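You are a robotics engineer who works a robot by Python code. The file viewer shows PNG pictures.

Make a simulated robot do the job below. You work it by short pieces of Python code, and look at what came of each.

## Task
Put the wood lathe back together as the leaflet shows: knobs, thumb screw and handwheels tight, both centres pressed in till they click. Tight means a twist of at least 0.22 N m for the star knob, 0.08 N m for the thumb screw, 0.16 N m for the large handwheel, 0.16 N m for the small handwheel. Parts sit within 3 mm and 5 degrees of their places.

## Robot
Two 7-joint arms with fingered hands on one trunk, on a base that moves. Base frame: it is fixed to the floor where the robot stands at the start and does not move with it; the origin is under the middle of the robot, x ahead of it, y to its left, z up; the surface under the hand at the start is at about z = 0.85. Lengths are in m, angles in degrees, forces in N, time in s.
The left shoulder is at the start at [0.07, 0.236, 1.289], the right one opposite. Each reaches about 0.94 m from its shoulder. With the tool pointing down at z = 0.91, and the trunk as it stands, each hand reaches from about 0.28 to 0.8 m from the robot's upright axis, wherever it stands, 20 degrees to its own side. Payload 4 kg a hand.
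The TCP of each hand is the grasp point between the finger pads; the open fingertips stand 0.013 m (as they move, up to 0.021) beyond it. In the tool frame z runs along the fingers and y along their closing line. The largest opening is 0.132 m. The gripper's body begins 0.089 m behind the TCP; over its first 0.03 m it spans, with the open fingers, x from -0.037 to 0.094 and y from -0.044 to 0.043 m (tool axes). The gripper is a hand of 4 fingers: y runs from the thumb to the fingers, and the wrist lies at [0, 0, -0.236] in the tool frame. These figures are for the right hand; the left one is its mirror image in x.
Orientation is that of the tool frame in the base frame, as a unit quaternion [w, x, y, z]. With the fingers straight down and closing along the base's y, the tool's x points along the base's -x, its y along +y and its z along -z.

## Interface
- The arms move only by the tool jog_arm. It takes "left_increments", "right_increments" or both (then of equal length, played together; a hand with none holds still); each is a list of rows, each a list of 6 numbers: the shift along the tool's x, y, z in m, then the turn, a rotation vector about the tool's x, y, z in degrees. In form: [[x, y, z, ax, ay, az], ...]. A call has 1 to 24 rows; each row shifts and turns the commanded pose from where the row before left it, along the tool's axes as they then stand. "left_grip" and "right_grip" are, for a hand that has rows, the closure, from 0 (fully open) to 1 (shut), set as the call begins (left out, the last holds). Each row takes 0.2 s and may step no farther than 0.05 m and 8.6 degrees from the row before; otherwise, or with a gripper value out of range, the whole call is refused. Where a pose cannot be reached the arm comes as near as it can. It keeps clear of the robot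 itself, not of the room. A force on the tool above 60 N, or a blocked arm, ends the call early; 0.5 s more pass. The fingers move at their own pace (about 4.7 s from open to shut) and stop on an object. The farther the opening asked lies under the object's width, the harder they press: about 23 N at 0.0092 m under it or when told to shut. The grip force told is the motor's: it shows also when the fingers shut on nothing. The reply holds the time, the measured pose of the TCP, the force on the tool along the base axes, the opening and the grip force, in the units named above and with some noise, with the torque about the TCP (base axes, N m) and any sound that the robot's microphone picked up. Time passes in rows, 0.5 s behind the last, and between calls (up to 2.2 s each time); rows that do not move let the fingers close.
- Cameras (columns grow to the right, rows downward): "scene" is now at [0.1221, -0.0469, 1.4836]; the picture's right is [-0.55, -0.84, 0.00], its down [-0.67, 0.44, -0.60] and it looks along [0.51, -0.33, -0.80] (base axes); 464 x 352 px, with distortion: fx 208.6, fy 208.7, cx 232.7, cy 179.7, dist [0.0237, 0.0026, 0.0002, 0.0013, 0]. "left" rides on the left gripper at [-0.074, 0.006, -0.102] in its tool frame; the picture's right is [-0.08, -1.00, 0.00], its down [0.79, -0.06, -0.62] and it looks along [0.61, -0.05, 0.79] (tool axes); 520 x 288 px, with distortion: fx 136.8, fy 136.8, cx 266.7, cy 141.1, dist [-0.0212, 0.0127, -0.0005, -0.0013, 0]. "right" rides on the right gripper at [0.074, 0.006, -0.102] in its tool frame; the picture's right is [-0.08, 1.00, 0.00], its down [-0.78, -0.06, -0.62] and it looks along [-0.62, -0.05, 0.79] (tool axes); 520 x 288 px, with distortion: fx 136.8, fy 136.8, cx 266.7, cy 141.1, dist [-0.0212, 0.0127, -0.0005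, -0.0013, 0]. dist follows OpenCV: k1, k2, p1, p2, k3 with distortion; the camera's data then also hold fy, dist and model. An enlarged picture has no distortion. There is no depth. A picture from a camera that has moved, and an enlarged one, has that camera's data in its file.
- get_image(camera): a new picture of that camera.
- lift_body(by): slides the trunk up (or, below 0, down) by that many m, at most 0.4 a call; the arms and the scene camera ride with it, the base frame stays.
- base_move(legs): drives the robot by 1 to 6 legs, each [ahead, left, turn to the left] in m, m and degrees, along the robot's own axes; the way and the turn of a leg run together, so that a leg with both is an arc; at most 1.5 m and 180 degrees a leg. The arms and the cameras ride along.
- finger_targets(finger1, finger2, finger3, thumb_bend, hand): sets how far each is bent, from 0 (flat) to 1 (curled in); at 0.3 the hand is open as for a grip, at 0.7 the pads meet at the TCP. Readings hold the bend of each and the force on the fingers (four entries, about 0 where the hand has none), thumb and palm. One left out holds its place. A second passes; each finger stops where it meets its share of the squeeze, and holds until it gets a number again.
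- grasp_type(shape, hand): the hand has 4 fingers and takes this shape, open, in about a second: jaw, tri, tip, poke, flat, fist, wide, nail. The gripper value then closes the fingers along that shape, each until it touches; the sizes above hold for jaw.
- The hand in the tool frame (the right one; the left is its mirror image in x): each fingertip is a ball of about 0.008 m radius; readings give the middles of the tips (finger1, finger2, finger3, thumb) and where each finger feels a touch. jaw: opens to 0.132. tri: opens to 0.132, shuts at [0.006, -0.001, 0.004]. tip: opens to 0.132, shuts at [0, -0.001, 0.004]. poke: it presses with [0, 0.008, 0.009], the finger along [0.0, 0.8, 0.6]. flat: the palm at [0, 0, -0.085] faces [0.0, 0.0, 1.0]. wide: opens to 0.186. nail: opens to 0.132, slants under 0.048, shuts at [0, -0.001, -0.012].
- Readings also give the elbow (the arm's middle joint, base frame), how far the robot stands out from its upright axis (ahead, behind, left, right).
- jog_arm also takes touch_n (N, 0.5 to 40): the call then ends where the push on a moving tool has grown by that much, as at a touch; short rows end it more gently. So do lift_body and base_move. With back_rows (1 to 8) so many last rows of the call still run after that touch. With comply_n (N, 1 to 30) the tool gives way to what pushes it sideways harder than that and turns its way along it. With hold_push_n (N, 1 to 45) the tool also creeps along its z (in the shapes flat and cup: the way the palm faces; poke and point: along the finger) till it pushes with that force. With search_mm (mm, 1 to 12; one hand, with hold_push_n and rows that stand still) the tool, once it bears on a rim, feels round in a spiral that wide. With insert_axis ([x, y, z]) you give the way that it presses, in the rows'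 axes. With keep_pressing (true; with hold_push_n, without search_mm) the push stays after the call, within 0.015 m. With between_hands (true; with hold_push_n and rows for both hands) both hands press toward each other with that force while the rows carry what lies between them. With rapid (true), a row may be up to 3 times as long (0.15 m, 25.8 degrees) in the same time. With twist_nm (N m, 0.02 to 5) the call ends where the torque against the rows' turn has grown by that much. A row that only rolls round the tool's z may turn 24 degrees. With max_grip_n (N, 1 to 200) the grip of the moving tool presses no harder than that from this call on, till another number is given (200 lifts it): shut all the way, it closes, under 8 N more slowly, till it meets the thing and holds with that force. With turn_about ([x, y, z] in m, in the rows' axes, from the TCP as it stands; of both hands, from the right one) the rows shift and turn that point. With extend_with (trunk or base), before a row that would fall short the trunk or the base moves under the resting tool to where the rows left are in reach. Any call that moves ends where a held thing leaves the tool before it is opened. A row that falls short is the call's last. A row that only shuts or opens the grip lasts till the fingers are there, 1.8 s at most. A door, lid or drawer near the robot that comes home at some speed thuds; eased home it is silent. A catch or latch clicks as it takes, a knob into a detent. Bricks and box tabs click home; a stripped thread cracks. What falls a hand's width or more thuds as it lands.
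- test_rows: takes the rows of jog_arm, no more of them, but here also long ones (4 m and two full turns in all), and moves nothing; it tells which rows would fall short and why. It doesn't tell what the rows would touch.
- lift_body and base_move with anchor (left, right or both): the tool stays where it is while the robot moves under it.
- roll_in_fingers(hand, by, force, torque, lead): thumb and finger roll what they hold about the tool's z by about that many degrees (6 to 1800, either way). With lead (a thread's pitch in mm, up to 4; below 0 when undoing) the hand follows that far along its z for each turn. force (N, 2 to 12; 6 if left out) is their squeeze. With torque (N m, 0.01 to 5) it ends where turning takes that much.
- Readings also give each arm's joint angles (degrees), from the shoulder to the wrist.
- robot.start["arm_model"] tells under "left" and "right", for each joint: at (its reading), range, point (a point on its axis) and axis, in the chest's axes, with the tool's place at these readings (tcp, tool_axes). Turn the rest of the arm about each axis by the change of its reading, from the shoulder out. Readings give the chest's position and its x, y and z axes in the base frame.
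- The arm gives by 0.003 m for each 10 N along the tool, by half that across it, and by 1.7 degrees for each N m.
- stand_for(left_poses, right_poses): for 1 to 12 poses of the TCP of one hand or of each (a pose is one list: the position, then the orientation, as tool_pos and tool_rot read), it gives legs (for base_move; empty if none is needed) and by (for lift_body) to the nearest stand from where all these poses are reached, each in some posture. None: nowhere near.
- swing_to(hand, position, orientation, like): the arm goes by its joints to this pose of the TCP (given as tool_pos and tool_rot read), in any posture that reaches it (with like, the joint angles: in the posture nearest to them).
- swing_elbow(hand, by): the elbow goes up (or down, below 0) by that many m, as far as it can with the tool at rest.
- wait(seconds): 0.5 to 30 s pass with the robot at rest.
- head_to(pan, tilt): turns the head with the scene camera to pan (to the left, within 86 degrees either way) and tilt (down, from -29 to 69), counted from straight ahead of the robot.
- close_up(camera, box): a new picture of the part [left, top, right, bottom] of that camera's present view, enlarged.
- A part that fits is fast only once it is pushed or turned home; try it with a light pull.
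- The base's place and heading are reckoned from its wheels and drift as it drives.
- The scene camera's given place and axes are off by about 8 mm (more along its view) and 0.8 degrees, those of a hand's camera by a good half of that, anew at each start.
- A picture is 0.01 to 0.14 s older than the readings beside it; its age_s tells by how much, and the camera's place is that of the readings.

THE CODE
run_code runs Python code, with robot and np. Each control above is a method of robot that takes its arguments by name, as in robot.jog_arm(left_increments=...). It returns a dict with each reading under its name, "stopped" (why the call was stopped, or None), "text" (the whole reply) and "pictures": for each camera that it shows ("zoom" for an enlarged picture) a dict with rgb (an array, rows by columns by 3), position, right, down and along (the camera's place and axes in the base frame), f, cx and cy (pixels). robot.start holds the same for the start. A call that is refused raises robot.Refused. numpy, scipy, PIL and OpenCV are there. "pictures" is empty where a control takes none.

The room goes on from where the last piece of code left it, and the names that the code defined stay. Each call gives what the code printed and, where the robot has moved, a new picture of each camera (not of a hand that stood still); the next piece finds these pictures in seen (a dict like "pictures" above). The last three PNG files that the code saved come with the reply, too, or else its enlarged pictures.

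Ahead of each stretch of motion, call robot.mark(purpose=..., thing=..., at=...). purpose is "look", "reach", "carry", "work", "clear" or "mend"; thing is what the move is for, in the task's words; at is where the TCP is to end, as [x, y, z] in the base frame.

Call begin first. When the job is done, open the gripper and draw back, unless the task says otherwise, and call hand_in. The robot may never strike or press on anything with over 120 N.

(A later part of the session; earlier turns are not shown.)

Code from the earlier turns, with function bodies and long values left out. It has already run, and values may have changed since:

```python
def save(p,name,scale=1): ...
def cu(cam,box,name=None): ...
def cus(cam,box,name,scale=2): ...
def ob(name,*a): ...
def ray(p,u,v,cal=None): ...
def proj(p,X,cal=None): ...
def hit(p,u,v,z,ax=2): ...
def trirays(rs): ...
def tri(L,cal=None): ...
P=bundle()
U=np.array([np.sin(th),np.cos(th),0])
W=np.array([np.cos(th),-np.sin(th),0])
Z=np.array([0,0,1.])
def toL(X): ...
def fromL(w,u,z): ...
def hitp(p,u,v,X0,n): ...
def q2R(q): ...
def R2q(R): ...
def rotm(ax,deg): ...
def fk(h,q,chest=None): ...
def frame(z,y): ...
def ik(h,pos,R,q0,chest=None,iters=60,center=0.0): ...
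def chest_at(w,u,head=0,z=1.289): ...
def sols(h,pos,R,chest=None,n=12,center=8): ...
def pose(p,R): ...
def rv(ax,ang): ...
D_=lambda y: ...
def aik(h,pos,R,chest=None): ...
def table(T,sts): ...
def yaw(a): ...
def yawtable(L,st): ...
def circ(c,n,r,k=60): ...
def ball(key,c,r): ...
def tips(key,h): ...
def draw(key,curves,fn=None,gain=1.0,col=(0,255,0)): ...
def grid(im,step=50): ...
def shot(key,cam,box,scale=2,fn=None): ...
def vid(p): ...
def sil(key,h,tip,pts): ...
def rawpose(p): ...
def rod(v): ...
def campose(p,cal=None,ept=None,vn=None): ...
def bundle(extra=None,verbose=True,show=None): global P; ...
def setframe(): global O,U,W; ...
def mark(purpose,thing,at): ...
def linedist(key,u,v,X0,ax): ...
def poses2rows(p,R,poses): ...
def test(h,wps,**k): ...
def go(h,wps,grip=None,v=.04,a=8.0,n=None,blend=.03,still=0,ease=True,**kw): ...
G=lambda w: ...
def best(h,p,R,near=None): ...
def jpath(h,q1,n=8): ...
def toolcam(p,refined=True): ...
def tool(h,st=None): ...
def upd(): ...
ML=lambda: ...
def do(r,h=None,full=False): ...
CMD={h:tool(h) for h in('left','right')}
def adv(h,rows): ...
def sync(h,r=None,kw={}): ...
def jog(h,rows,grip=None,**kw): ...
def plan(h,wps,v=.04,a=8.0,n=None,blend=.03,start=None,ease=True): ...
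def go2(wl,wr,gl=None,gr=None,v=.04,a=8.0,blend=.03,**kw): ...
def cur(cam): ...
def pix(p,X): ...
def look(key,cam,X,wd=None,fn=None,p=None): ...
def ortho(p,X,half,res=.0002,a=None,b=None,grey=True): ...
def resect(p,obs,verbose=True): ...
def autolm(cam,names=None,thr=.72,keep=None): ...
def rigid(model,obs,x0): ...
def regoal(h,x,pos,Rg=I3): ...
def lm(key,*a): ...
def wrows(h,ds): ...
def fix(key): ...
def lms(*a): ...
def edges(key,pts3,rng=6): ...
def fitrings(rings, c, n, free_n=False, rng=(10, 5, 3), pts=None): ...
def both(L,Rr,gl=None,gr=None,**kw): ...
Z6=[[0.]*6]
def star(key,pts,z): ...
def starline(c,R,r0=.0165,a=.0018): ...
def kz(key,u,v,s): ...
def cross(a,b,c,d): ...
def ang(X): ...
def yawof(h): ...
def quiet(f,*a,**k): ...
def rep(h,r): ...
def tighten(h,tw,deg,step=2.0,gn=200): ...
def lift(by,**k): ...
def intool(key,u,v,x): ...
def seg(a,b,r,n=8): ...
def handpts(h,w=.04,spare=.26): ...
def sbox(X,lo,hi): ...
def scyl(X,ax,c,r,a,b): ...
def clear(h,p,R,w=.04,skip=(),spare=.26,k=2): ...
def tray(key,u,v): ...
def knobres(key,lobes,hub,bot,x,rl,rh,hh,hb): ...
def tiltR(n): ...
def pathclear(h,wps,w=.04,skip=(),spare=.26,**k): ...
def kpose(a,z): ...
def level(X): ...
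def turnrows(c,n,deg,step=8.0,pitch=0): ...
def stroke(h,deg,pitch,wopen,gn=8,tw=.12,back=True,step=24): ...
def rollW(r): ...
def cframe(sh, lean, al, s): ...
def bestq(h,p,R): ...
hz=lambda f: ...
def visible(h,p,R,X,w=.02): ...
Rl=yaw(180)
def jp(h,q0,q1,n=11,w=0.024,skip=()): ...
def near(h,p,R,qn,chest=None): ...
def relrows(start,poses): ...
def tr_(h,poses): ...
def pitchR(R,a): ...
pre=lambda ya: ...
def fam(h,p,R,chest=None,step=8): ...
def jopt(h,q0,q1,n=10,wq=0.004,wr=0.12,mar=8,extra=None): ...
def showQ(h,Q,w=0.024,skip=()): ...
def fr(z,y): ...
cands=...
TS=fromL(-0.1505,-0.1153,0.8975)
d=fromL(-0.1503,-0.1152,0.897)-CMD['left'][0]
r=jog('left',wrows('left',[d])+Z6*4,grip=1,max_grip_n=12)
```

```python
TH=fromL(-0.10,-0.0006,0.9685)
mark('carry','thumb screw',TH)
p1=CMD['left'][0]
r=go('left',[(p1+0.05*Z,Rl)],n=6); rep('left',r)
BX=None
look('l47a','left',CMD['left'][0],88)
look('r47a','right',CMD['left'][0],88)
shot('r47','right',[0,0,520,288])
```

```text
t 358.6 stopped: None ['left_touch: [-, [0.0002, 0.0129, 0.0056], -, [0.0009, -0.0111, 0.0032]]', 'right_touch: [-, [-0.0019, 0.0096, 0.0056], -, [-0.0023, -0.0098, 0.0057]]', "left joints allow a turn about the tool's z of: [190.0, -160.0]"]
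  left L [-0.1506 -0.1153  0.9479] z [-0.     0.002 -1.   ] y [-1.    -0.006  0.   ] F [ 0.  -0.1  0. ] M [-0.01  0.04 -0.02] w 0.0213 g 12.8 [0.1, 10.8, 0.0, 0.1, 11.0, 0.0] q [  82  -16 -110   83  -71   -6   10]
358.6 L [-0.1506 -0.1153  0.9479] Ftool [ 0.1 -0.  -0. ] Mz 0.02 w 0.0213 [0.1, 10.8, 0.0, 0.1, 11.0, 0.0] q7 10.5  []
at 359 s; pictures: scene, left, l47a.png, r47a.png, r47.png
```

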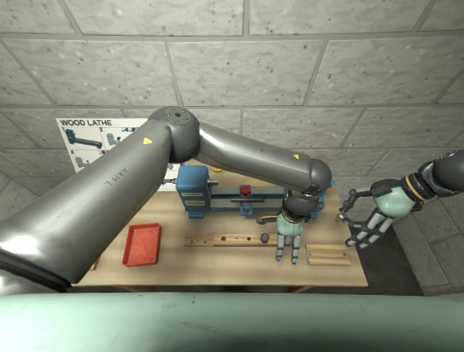

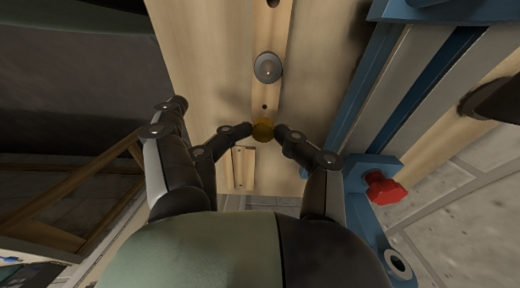

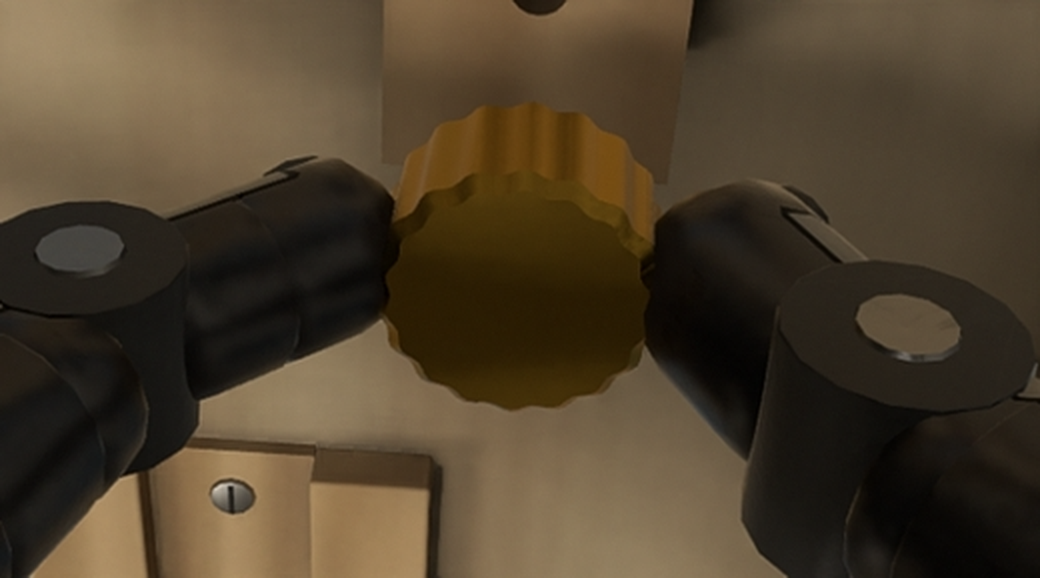

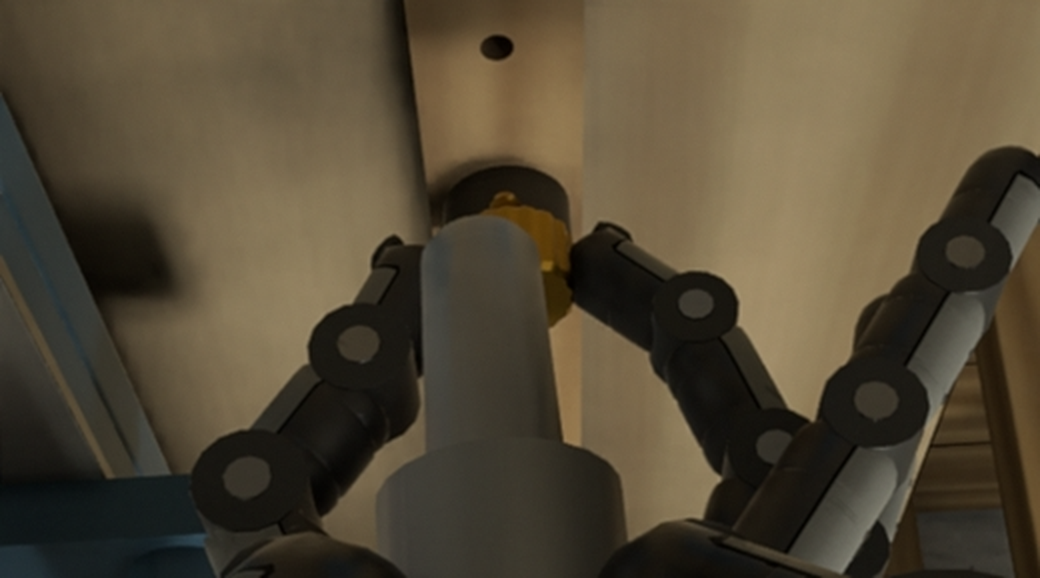

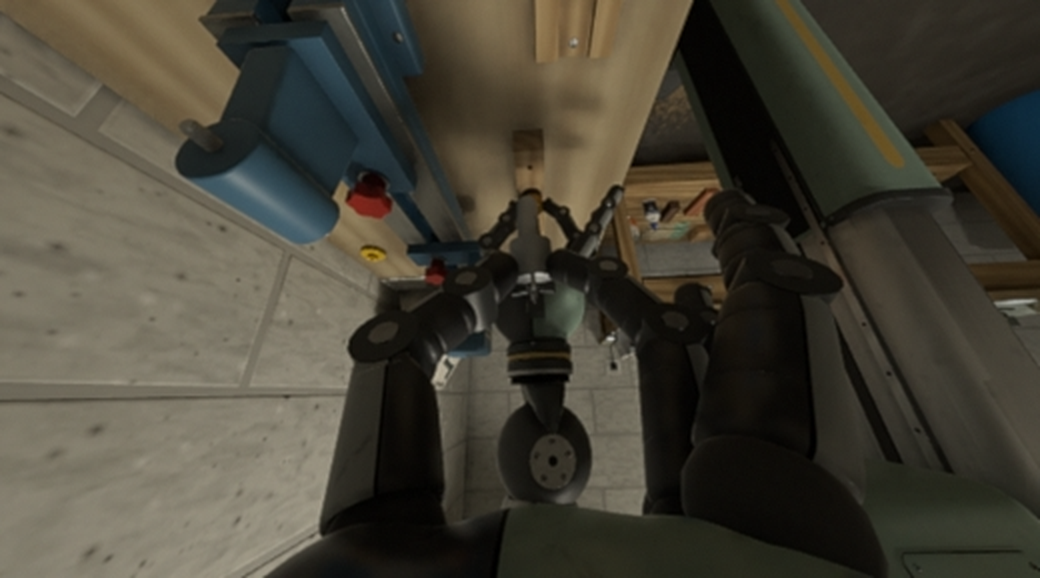

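```python
R0=rollW(-10)
PRE=fromL(-0.122,-0.0006,0.9688)
print('motor nut',toL(hit('s40',95,478,0.97)),toL(hit('s40',95,478,1.0)),'base',toL(hit('s40',160,510,0.86)))
for k in 'BC':
    wps=[(fromL(-0.155,-0.113,0.965),Rl)][:0]+cands[k]+[(fromL(-0.135,-0.003,0.972),R0),(PRE,R0)]
    print(k); pathclear('left',wps,0.024,skip=('tscrew',)); test('left',wps)
    print(tr_('left',wps+[(TH,R0),(TH,rollW(80)),(TH,rollW(175))]))
```

```text
motor nut [-0.1693  0.6225  0.97  ] [-0.1794  0.5957  1.    ] base [-0.189   0.5802  0.86  ]
B
least clearance (24, 'rest') row 25 of 33
24 rows: every row is in reach
left fingertips at the last pose, as now bent (base frame): [[0.427, -0.223, 0.979], [0.423, -0.286, 0.967], [0.423, -0.22, 0.932], [0.418, -0.321, 0.973]]
every row is in reach
C
least clearance (23, 'live') row 8 of 33
24 rows: every row is in reach
left fingertips at the last pose, as now bent (base frame): [[0.427, -0.222, 0.979], [0.423, -0.285, 0.967], [0.424, -0.219, 0.932], [0.418, -0.32, 0.973]]
every row is in reach
at 359 s; pictures: scene
```

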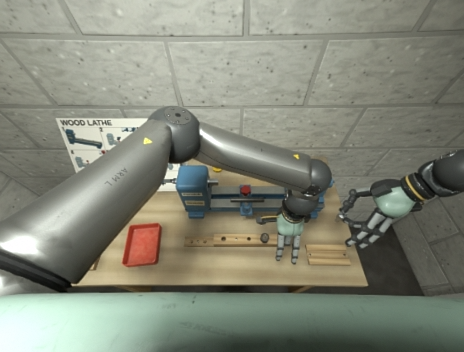

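```python
wps=cands['B']+[(fromL(-0.135,-0.003,0.972),R0),(PRE,R0)]
rows,_=plan('left',wps,a=12.5); print(len(rows),np.linalg.norm(np.array(rows)[:,3:],axis=1).max())
if len(rows)<=24:
    print(robot.test_rows(left_increments=[[float(x) for x in r] for r in rows])['text'][:60])
    r=jog('left',rows,rapid=True); rep('left',r)
    look('s48a','scene',fromL(-0.095,0,0.968),30)
    look('l48a','left',fromL(-0.10,0,0.968),88)
    look('r48a','right',fromL(-0.10,0,0.968),88)
```

```text
22 12.146301067065368
every row is in reach
left fingertips at the last pose, as n
t 363.6 stopped: None ['left_touch: [-, [-0.0004, 0.0123, 0.0047], -, [0.0005, -0.011, 0.0033]]', 'right_touch: [-, [-0.0023, 0.0087, 0.006], -, [-0.0015, -0.0105, 0.005]]', "left joints allow a turn about the tool's z of: [280.0, -50.0]"]
  left L [-0.1216 -0.0003  0.9679] z [1.    0.008 0.005] y [-0.007  0.985 -0.17 ] F [-0.4 -0.  -0.4] M [ 0.01  0.   -0.03] w 0.0213 g 11.5 [0.0, 11.1, 0.0, 0.1, 11.0, 0.1] q [-21  -2 -59  87  60  23 100]
363.6 L [-0.1216 -0.0003  0.9679] Ftool [ 0.4  0.  -0.4] Mz 0.01 w 0.0213 [0.0, 11.1, 0.0, 0.1, 11.0, 0.1] q7 100.5  []
at 364 s; pictures: scene, left, s48a.png, l48a.png, r48a.png
```

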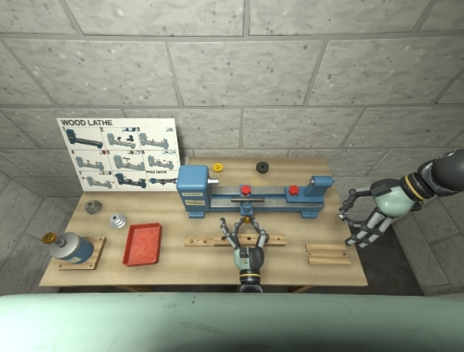

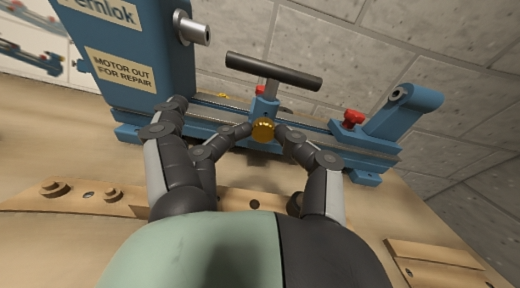

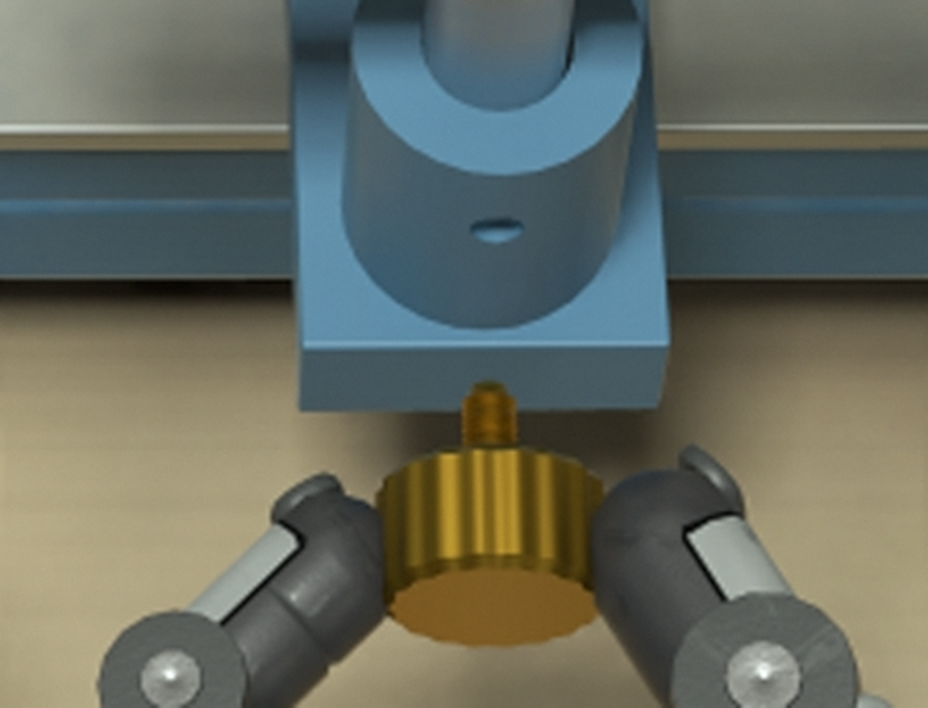

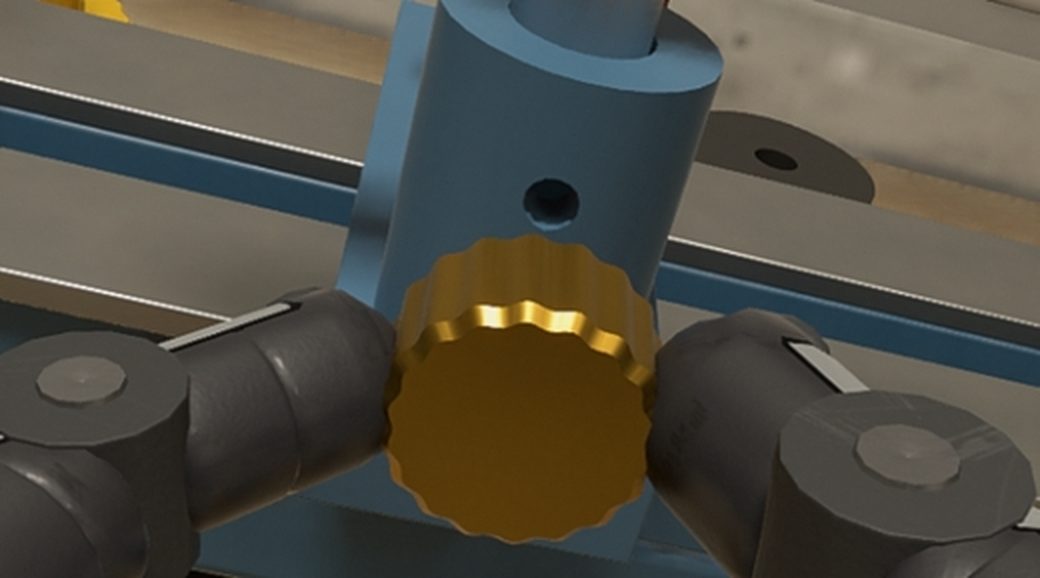

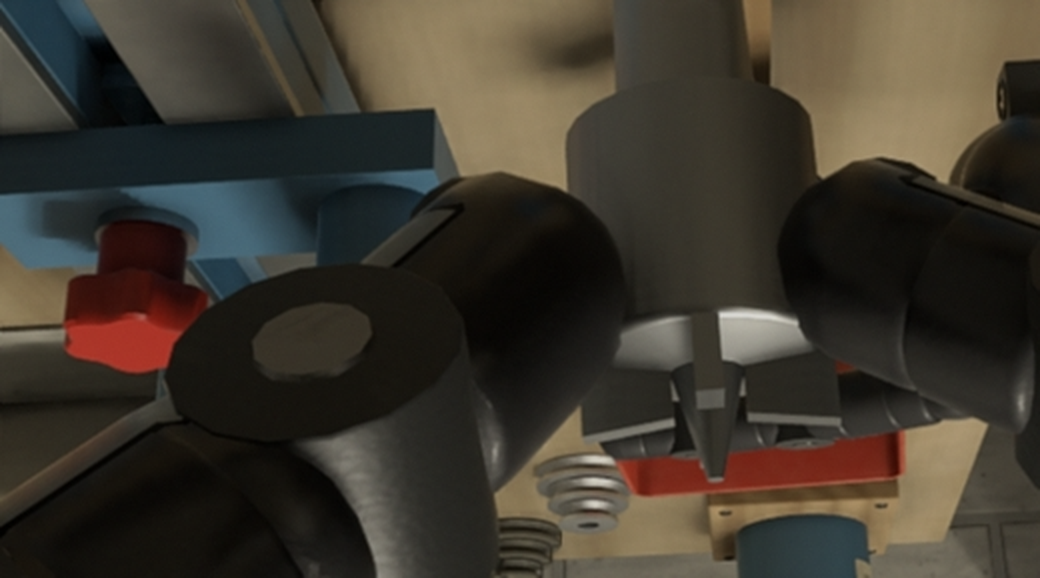

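```python
lm('s48a','bFL',302,346,'bFR',669,344,'sock',497,40)
look('l48b','left',P['sock'],88); shot('l48','left',[0,0,520,288])
for k in ['bigw','sock','quill','footL','footR','rs0','lblTR','l2BR','l2TR','l2BL']: print(k,proj('l48a',P[k]).round(),proj('l48',P[k]).round(1))
o,d=ray('l48a',552,204); o2,d2=ray('s48a',496,230)
def X2(a,b):
    (o,d),(o2,d2)=ray(*a),ray(*b); t=np.linalg.lstsq(np.c_[d,-d2],o2-o,rcond=None)[0]; A,B=o+t[0]*d,o2+t[1]*d2; print(toL((A+B)/2),'gap',(ML()@(A-B)*1000).round(2)); return (A+B)/2
h=X2(('l48a',552,204),('s48a',496,230)); c=X2(('l48a',521,433),('s48a',494,607))
draw('l48a',[circ(P['sock'],Z,0.016),circ(P['sock'],Z,0.0083)])
```

```text
scene resect [-0.2  0.1  0.1] [-0.   -0.09 -0.  ] res [0.2 0.1 0.4]
bigw [774. 158.] [563.  221.5]
sock [568.  18.] [528.  197.9]
quill [2097.  -55.] [787.1 185.5]
footL [-966.  392.] [267.9 261.2]
footR [1789.  922.] [735.  351.2]
rs0 [-1523.  1135.] [173.6 387.2]
lblTR [ -955. -1032.] [269.7  19.9]
l2BR [-742.  -42.] [305.8 187.7]
l2TR [-792. -347.] [297.4 135.9]
l2BL [-1399.  -221.] [194.5 157.2]
[-0.0787 -0.0016  0.9682] gap [-0.16 -1.77  0.04]
[-0.1228  0.0003  0.9682] gap [-0.18 -1.62  0.03]
at 364 s; pictures: l48b.png, l48.png, l48a.png
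```

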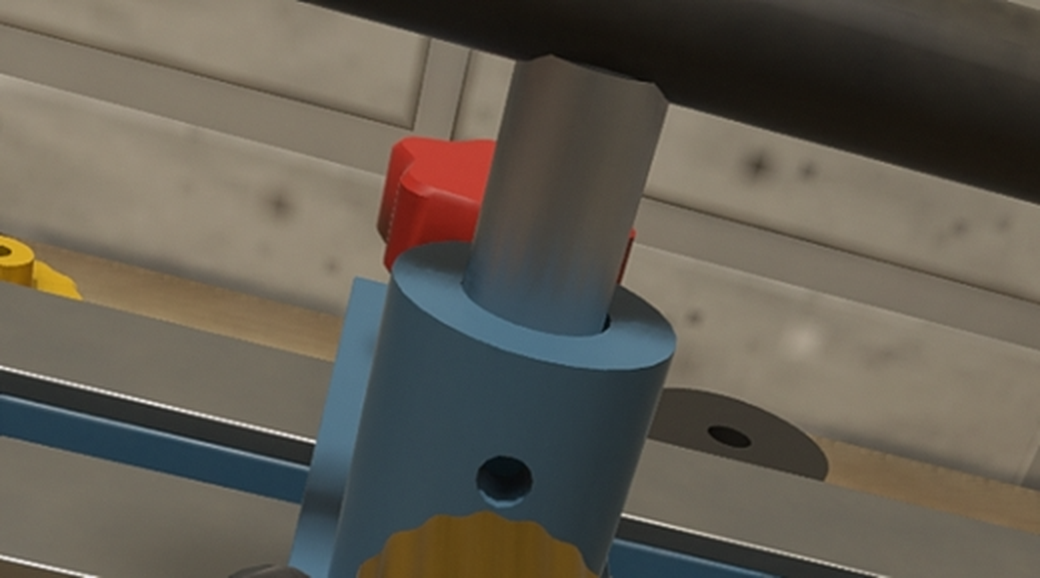

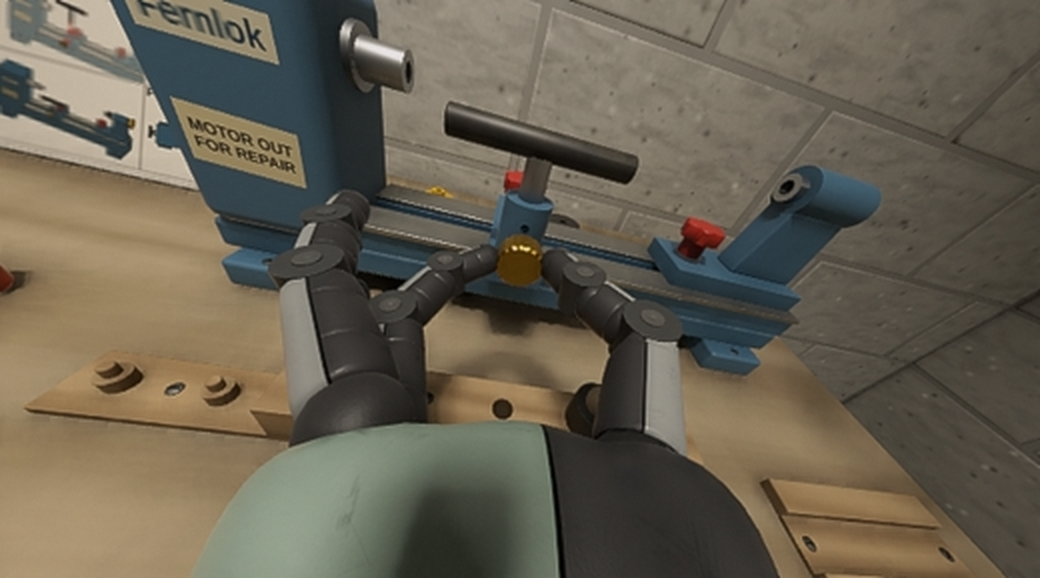

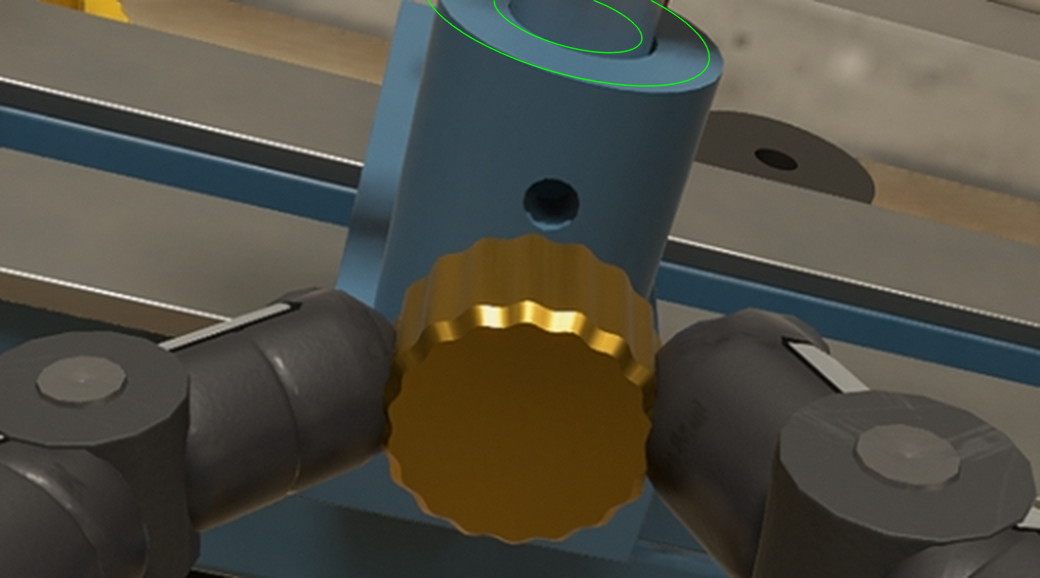

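```python
P['thole2']=fromL(-0.0787,-0.0007,0.9685)
lm('l48a','sock',581,28,'bigw',776,158,'thole2',552,204)
h=X2(('l48a',552,204),('s48a',496,230)); c=X2(('l48a',521,433),('s48a',494,607))
print('tip',toL(hit('s48a',489,387,c[2])))
pt,Rt=toolcam('l48a'); print(toL(pt),(ML()@Rt).round(3)); print('head top in tool',Rt.T@(c-pt))
n=W
cur_=[circ(c,n,0.011),circ(c+0.001*n,n,0.0123),circ(c+0.012*n,n,0.0123),circ(c+0.022*n,n,0.003),circ(c+0.025*n,n,0.0018)]
draw('s48a',cur_); draw('l48a',cur_)
```

```text
left resect [-1.9 -0.9 -0.5] [-0.09  0.14  0.06] res [0.3 0.2 0.2]
[-0.0789 -0.0008  0.9687] gap [-0.02 -0.24  0.01]
[-0.1229  0.0012  0.9687] gap [ 0.    0.03 -0.  ]
tip [-0.0976  0.0008  0.9687]
[-0.1216  0.0014  0.9683] [[ 0.005 -0.004  1.   ]
 [-0.171  0.985  0.005]
 [-0.985 -0.171  0.004]]
head top in tool [-0.0003 -0.0003 -0.0013]
at 364 s; pictures: s48a.png, l48a.png
```

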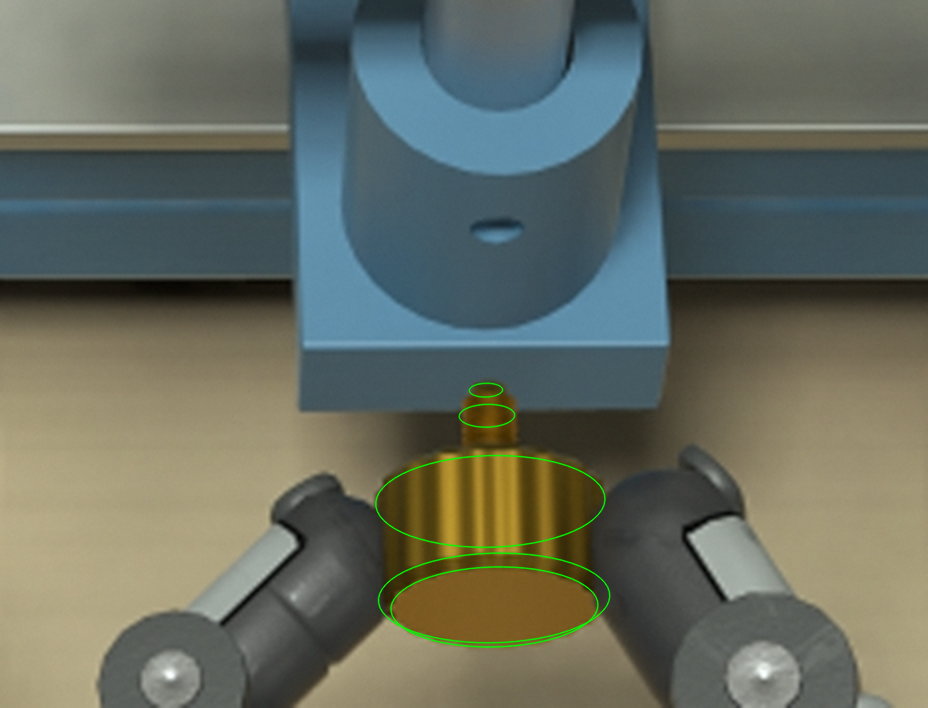

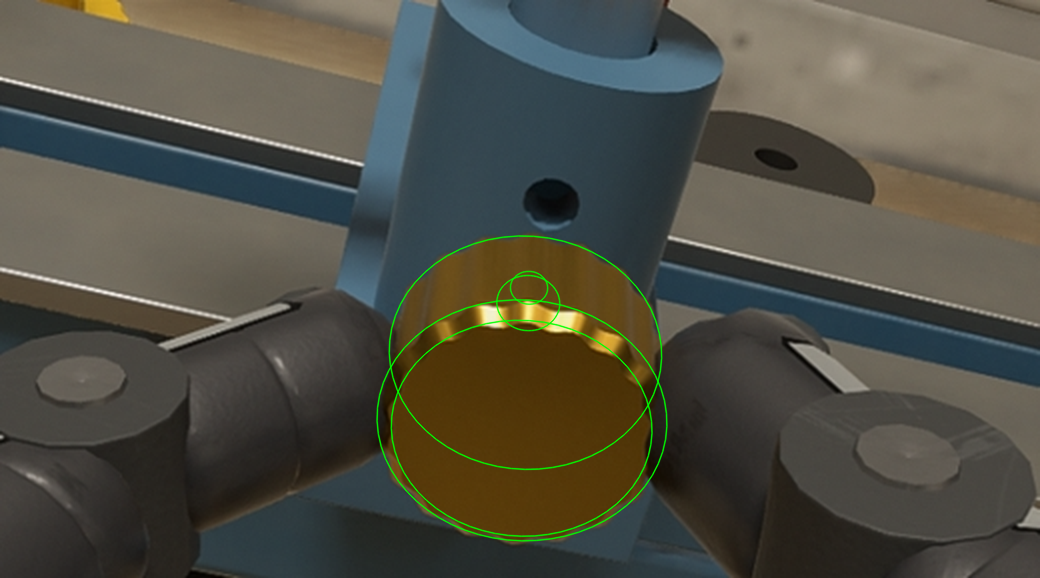

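```python
fix('l48a')
CMD['left']=(CMD['left'][0],R0)
ds=[0.005*W-0.001*U,0.005*W-0.0007*U,0.004*W]+[0.002*W]*7
r=jog('left',wrows('left',ds),touch_n=2.5); rep('left',r)
look('s49a','scene',fromL(-0.095,0,0.968),30)
look('l49a','left',fromL(-0.09,0,0.968),88)
```

```text
left fixed at [-0.1216  0.0014  0.9683]
t 365.8 stopped: stopped in row 9 (left hand): the force on the tool changed by as much as was asked; the commanded pose now lies on the row's line, as far along as the tool got ['left_touch: [-, [0.0015, 0.012, 0.0044], -, [0.0002, -0.0125, 0.003]]', 'right_touch: [-, [-0.0022, 0.0086, 0.0061], -, [-0.0024, -0.0093, 0.005]]', "left joints allow a turn about the tool's z of: [280.0, -50.0]", "stopped in row 9 (left hand): the force on the tool changed by as much as was asked; the commanded pose now lies on the row's line, as far along as the tool got"]
  left L [-0.0994 -0.0021  0.9692] z [1.    0.009 0.005] y [-0.008  0.986 -0.168] F [-0.   0.3 -1.2] M [-0.06  0.01 -0.02] w 0.0201 g 10.0 [0.1, 9.0, 0.1, 0.0, 9.0, 0.0] q [-19  -3 -58  87  58  21 100]
365.8 L [-0.0994 -0.0021  0.9692] Ftool [ 1.1  0.5 -0. ] Mz -0.062 w 0.0201 [0.1, 9.0, 0.1, 0.0, 9.0, 0.0] q7 100.2 stopped in row 9 (left hand): the force on the tool changed by as much []
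at 366 s; pictures: scene, left, s49a.png, l49a.png
```

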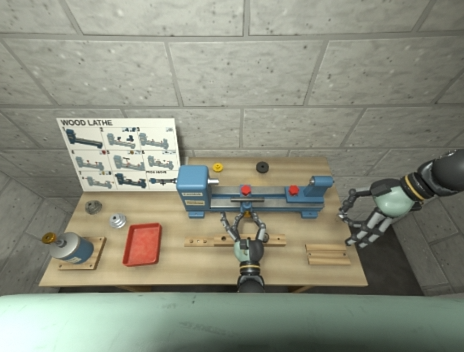

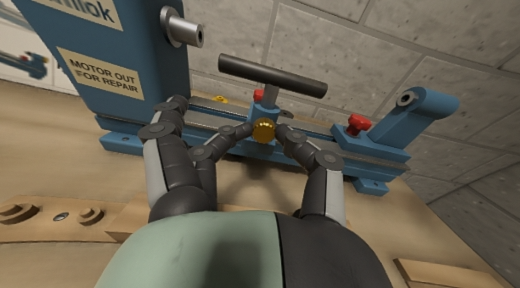

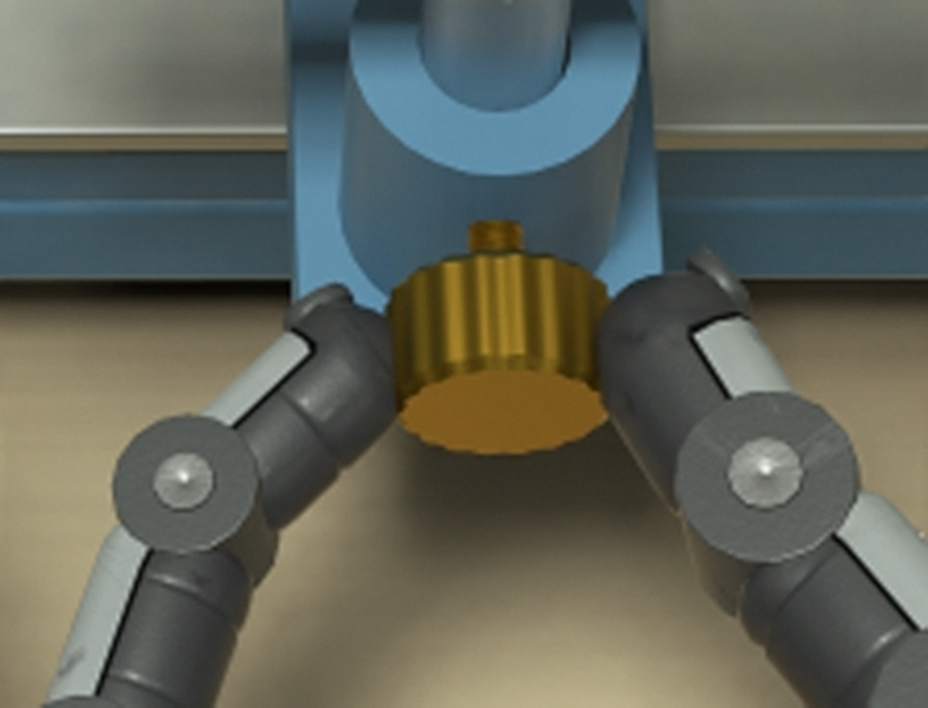

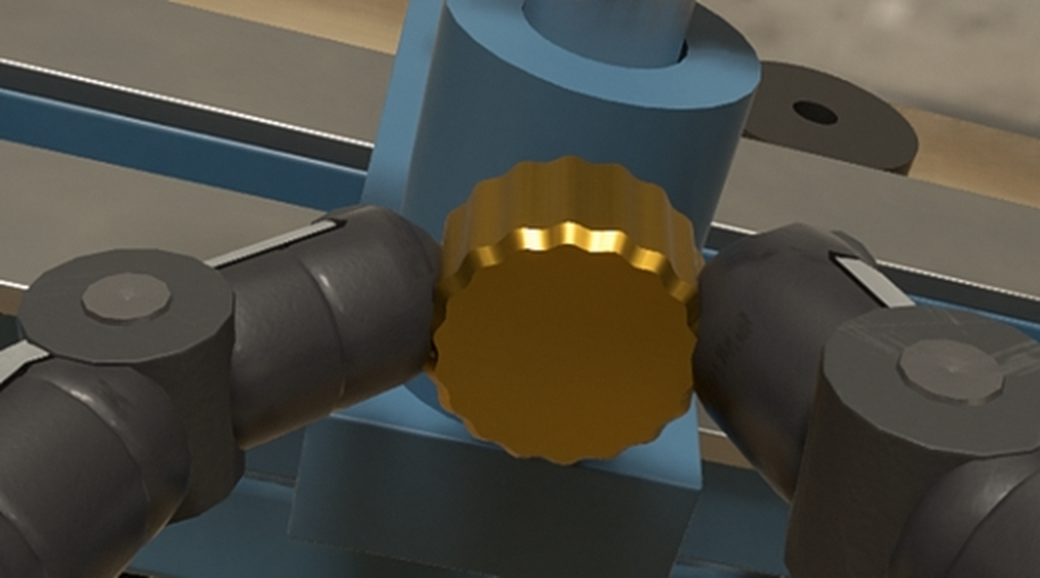

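```python
lm('s49a','sock',495,40)
lm('l49a','sock',603,38,'bigw',815,112,'bFR',702,486)
c=X2(('l49a',566,354),('s49a',505,412))
pt,Rt=toolcam('l49a'); print(toL(pt),(ML()@Rt).round(3)); print('head top in tool',Rt.T@(c-pt))
print(toL(CMD['left'][0]))
```

```text
scene resect [-0.2  0.1  0. ] [-0.04 -0.1   0.01] res [0.]
left resect [-2.5 -0.4 -0.8] [-0.09  0.19  0.09] res [1.  0.2 0.3]
[-0.1012 -0.0009  0.9695] gap [-0.02 -0.12  0.  ]
[-0.0999  0.0001  0.9693] [[ 0.005 -0.004  1.   ]
 [-0.169  0.986  0.005]
 [-0.986 -0.169  0.004]]
head top in tool [-0.0001 -0.001  -0.0013]
[-0.0994 -0.0021  0.9692]
at 366 s; pictures: none, as the robot has not moved
```

```python
fix('l49a'); CMD['left']=(CMD['left'][0],R0)
mark('work','thumb screw',fromL(-0.096,-0.0007,0.9686))
rows=wrows('left',[-0.0006*U-0.0007*Z])+[[0,0,0,0,0,15.4]]*12
r=jog('left',rows,hold_push_n=3,twist_nm=0.15); rep('left',r)
look('s50a','scene',fromL(-0.095,0,0.968),30)
look('l50a','left',fromL(-0.09,0,0.968),88)
```

```text
left fixed at [-0.0999  0.0001  0.9693]
t 368.9 stopped: None ['left_touch: [-, [0.0011, 0.0125, 0.0043], -, [-0.0007, -0.0121, 0.0027]]', 'right_touch: [-, [-0.0022, 0.0086, 0.0056], -, [-0.0022, -0.0103, 0.0044]]', "left joints allow a turn about the tool's z of: [100.0, -200.0]"]
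  left L [-0.0969 -0.0009  0.9688] z [1.    0.005 0.004] y [ 0.005 -0.997  0.081] F [-2.7 -0.6 -2.3] M [-0.03  0.01  0.01] w 0.0212 g 11.6 [0.1, 11.4, 0.0, 0.0, 10.9, 0.1] q [ -4   2 -79  81  80   6 -74]
368.9 L [-0.0969 -0.0009  0.9688] Ftool [-2.3  0.4 -2.7] Mz -0.031 w 0.0212 [0.1, 11.4, 0.0, 0.0, 10.9, 0.1] q7 -74.0  []
at 369 s; pictures: scene, left, s50a.png, l50a.png
```

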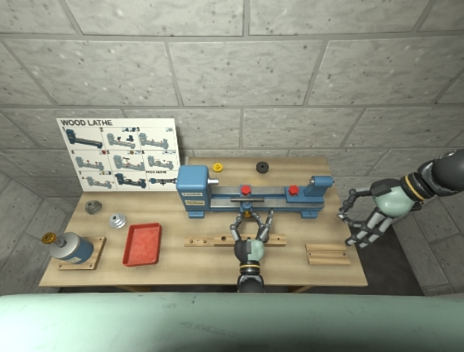

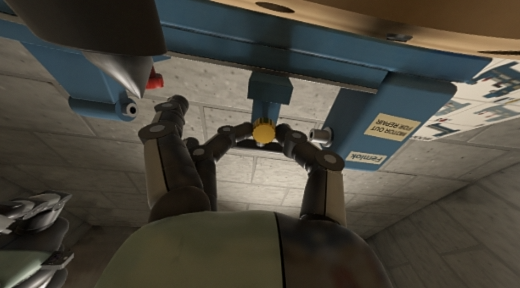

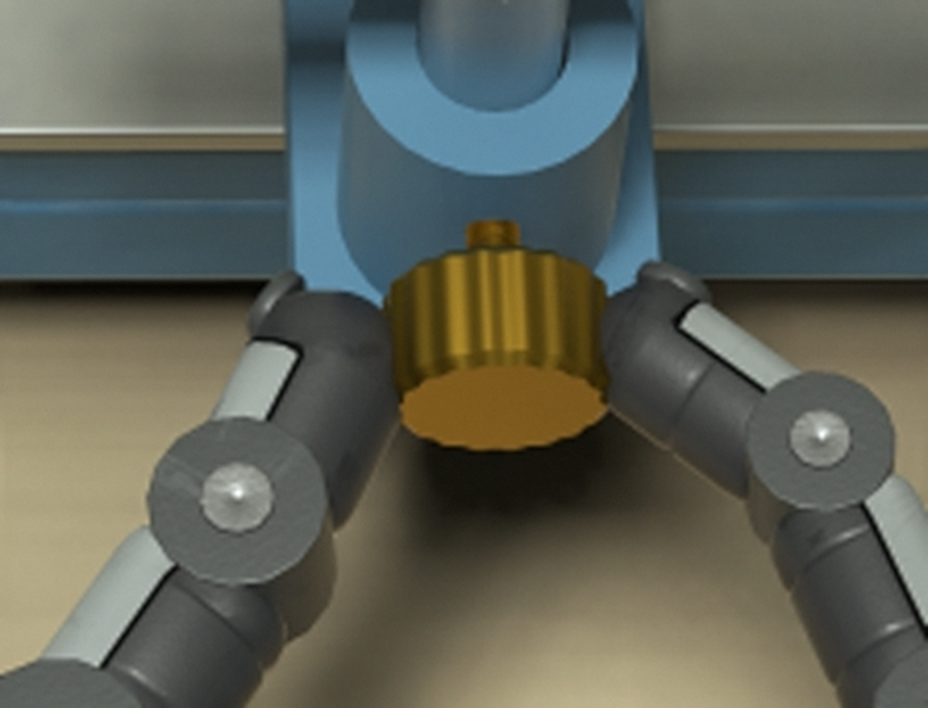

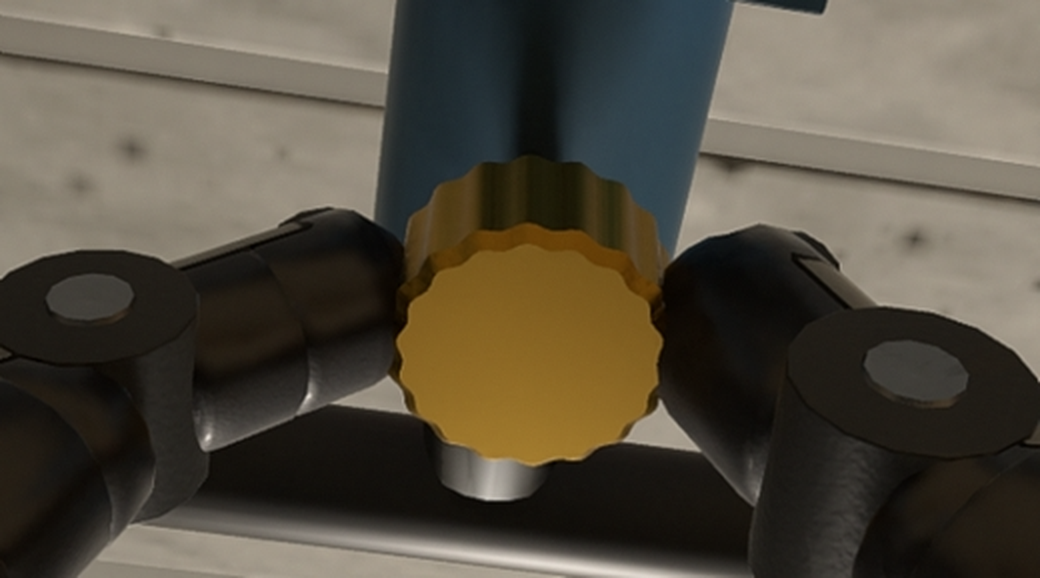

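```python
CMD['left']=(CMD['left'][0],rollW(175))
r=jog('left',wrows('left',[-0.0013*W-0.0003*Z,-0.0013*W])+Z6*2); rep('left',r)
look('s51a','scene',fromL(-0.095,0,0.968),30)
look('l51a','left',fromL(-0.09,0,0.958),88)
print(proj('l51a',P['bFR']),proj('l51a',P['bFL']))
```

```text
t 369.7 stopped: None ['left_mean force: [1.52, -0.17, -3.59]', 'left_touch: [-, [0.0013, 0.0122, 0.0043], -, [-0.0004, -0.0132, 0.0037]]', 'right_mean force: [-0.2, -0.04, -0.78]', 'right_touch: [-, [-0.0016, 0.0097, 0.0058], -, [-0.0024, -0.0095, 0.0047]]', "left joints allow a turn about the tool's z of: [100.0, -170.0]"]
  left L [-0.099  -0.0016  0.9688] z [1.    0.006 0.001] y [ 0.006 -0.996  0.09 ] F [ 0.7  0.2 -2.5] M [0.04 0.04 0.  ] w 0.0213 g 11.1 [0.0, 11.0, 0.1, 0.0, 10.5, 0.1] q [ -6   2 -76  82  77   8 -75]
369.7 L [-0.099  -0.0016  0.9688] Ftool [-2.5 -0.4  0.7] Mz 0.036 w 0.0213 [0.0, 11.0, 0.1, 0.0, 10.5, 0.1] q7 -74.8  []
[294.4143  36.8586] [782.8729 116.4618]
at 370 s; pictures: scene, s51a.png, l51a.png
```

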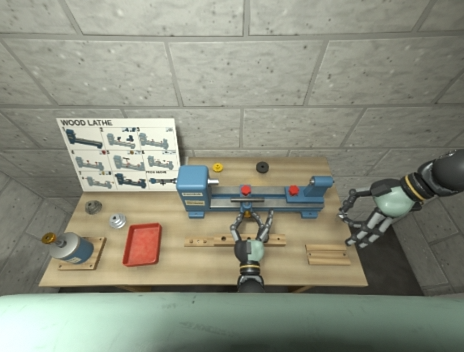

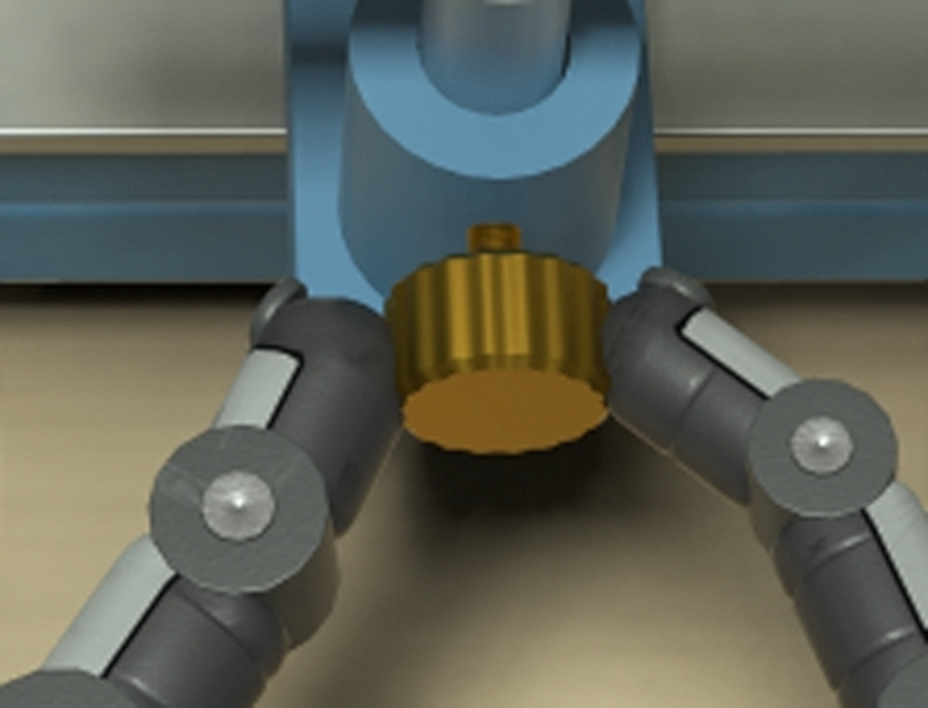

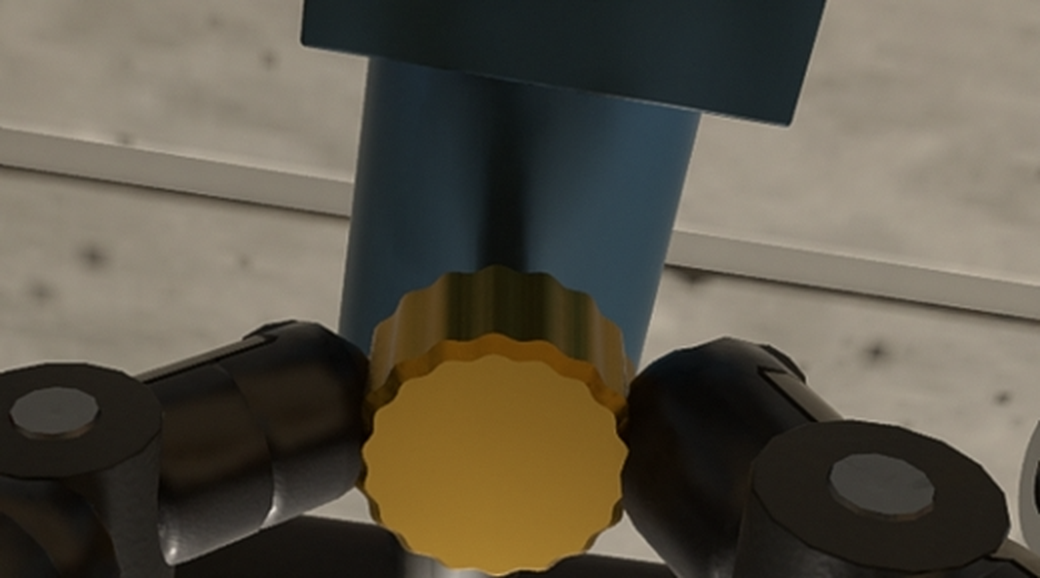

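```python
lm('l51a','bFR',302,44,'bFL',791,126); print(toL(toolcam('l51a')[0]))
rows=wrows('left',[-0.0007*Z])+Z6*0+[[0,0,-0.0001,0,0,-23.75]]*8
r=jog('left',Z6+rows,grip=G(0.030)); rep('left',r)
look('s52a','scene',fromL(-0.095,0,0.968),30)
look('l52a','left',fromL(-0.09,0,0.968),88)
print([proj('l52a',P[k]).round() for k in ['sock','bigw','bFR']])
```

```text
left resect [-0.5 -0.6 -0. ] [ 0.04 -0.03 -0.03] res [0.1 0.2]
[-0.0986 -0.0023  0.9684]
t 373.0 stopped: None ['right_touch: [-, [-0.0011, 0.0089, 0.0066], -, [-0.0018, -0.0099, 0.0043]]', "left joints allow a turn about the tool's z of: [290.0, 0.0]"]
  left L [-0.102  -0.0023  0.9692] z [1.    0.01  0.004] y [-0.008  0.964 -0.266] F [ 0.4 -0.2 -0.6] M [ 0.01 -0.02 -0.04] w 0.0298 g 0.0 [0.0, 0.0, 0.1, 0.1, 0.0, 0.0] q [-25  -6 -49  89  47  26 100]
373.0 L [-0.102  -0.0023  0.9692] Ftool [0.6 0.  0.4] Mz 0.012 w 0.0298 [0.0, 0.0, 0.1, 0.1, 0.0, 0.0] q7 99.6  []
[array([593.,  39.]), array([766., 150.]), array([651., 503.])]
at 373 s; pictures: scene, left, s52a.png, l52a.png
```

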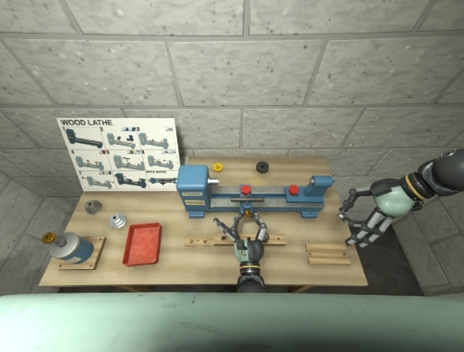

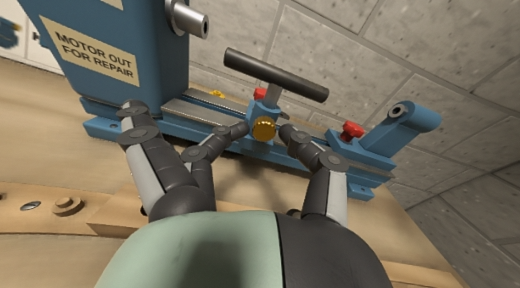

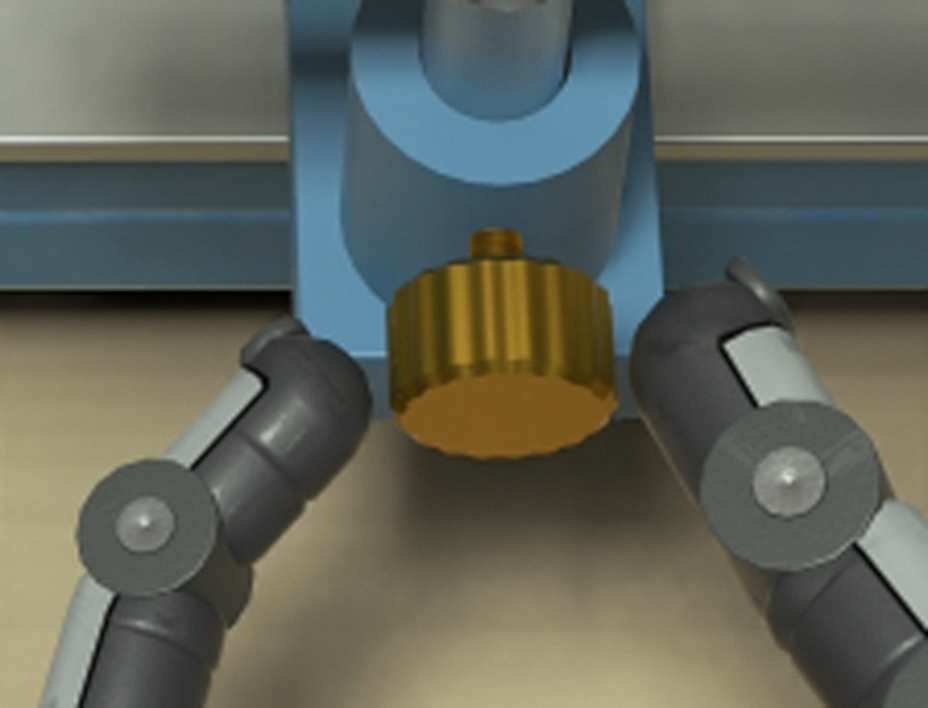

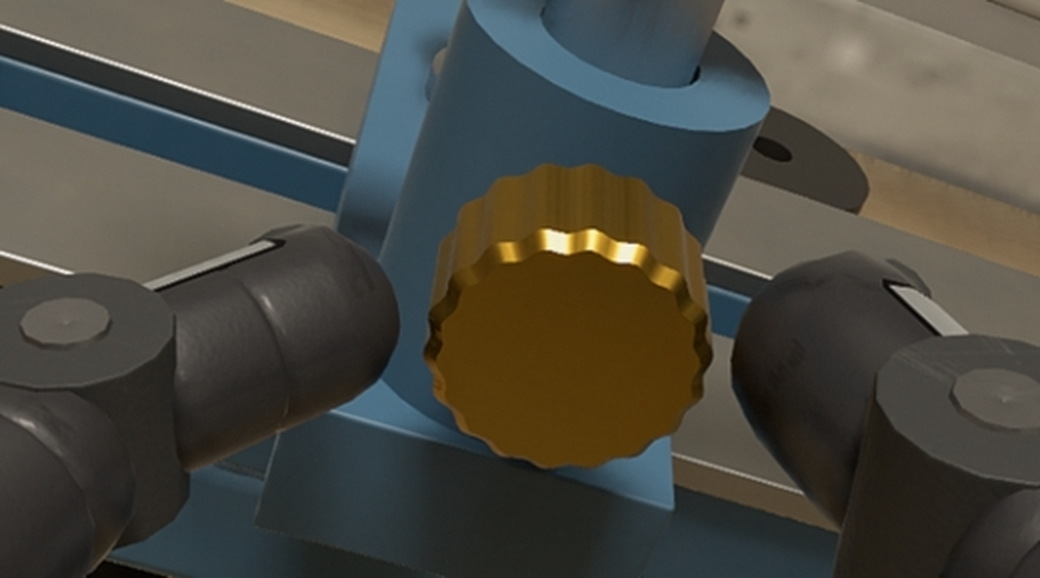

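```python
lm('s52a','sock',497,51)
lm('l52a','sock',619,55,'bigw',772,150,'bFR',674,509)
c=X2(('l52a',568,359),('s52a',502,415))
pt,Rt=toolcam('l52a'); print(toL(pt),(ML()@Rt).round(3)); print('head top in tool',Rt.T@(c-pt))
```

```text
scene resect [-0.2  0.1  0. ] [-0.03 -0.12  0.01] res [0.]
left resect [-2.8 -1.2 -0.5] [-0.15  0.12  0.07] res [0.7 0.2 0.2]
[-0.1007 -0.0005  0.9699] gap [-0.08 -0.36 -0.01]
[-0.1019  0.0004  0.9692] [[ 0.004 -0.006  1.   ]
 [-0.266  0.964  0.007]
 [-0.964 -0.266  0.002]]
head top in tool [-0.0004 -0.001   0.0012]
at 373 s; pictures: none, as the robot has not moved
```

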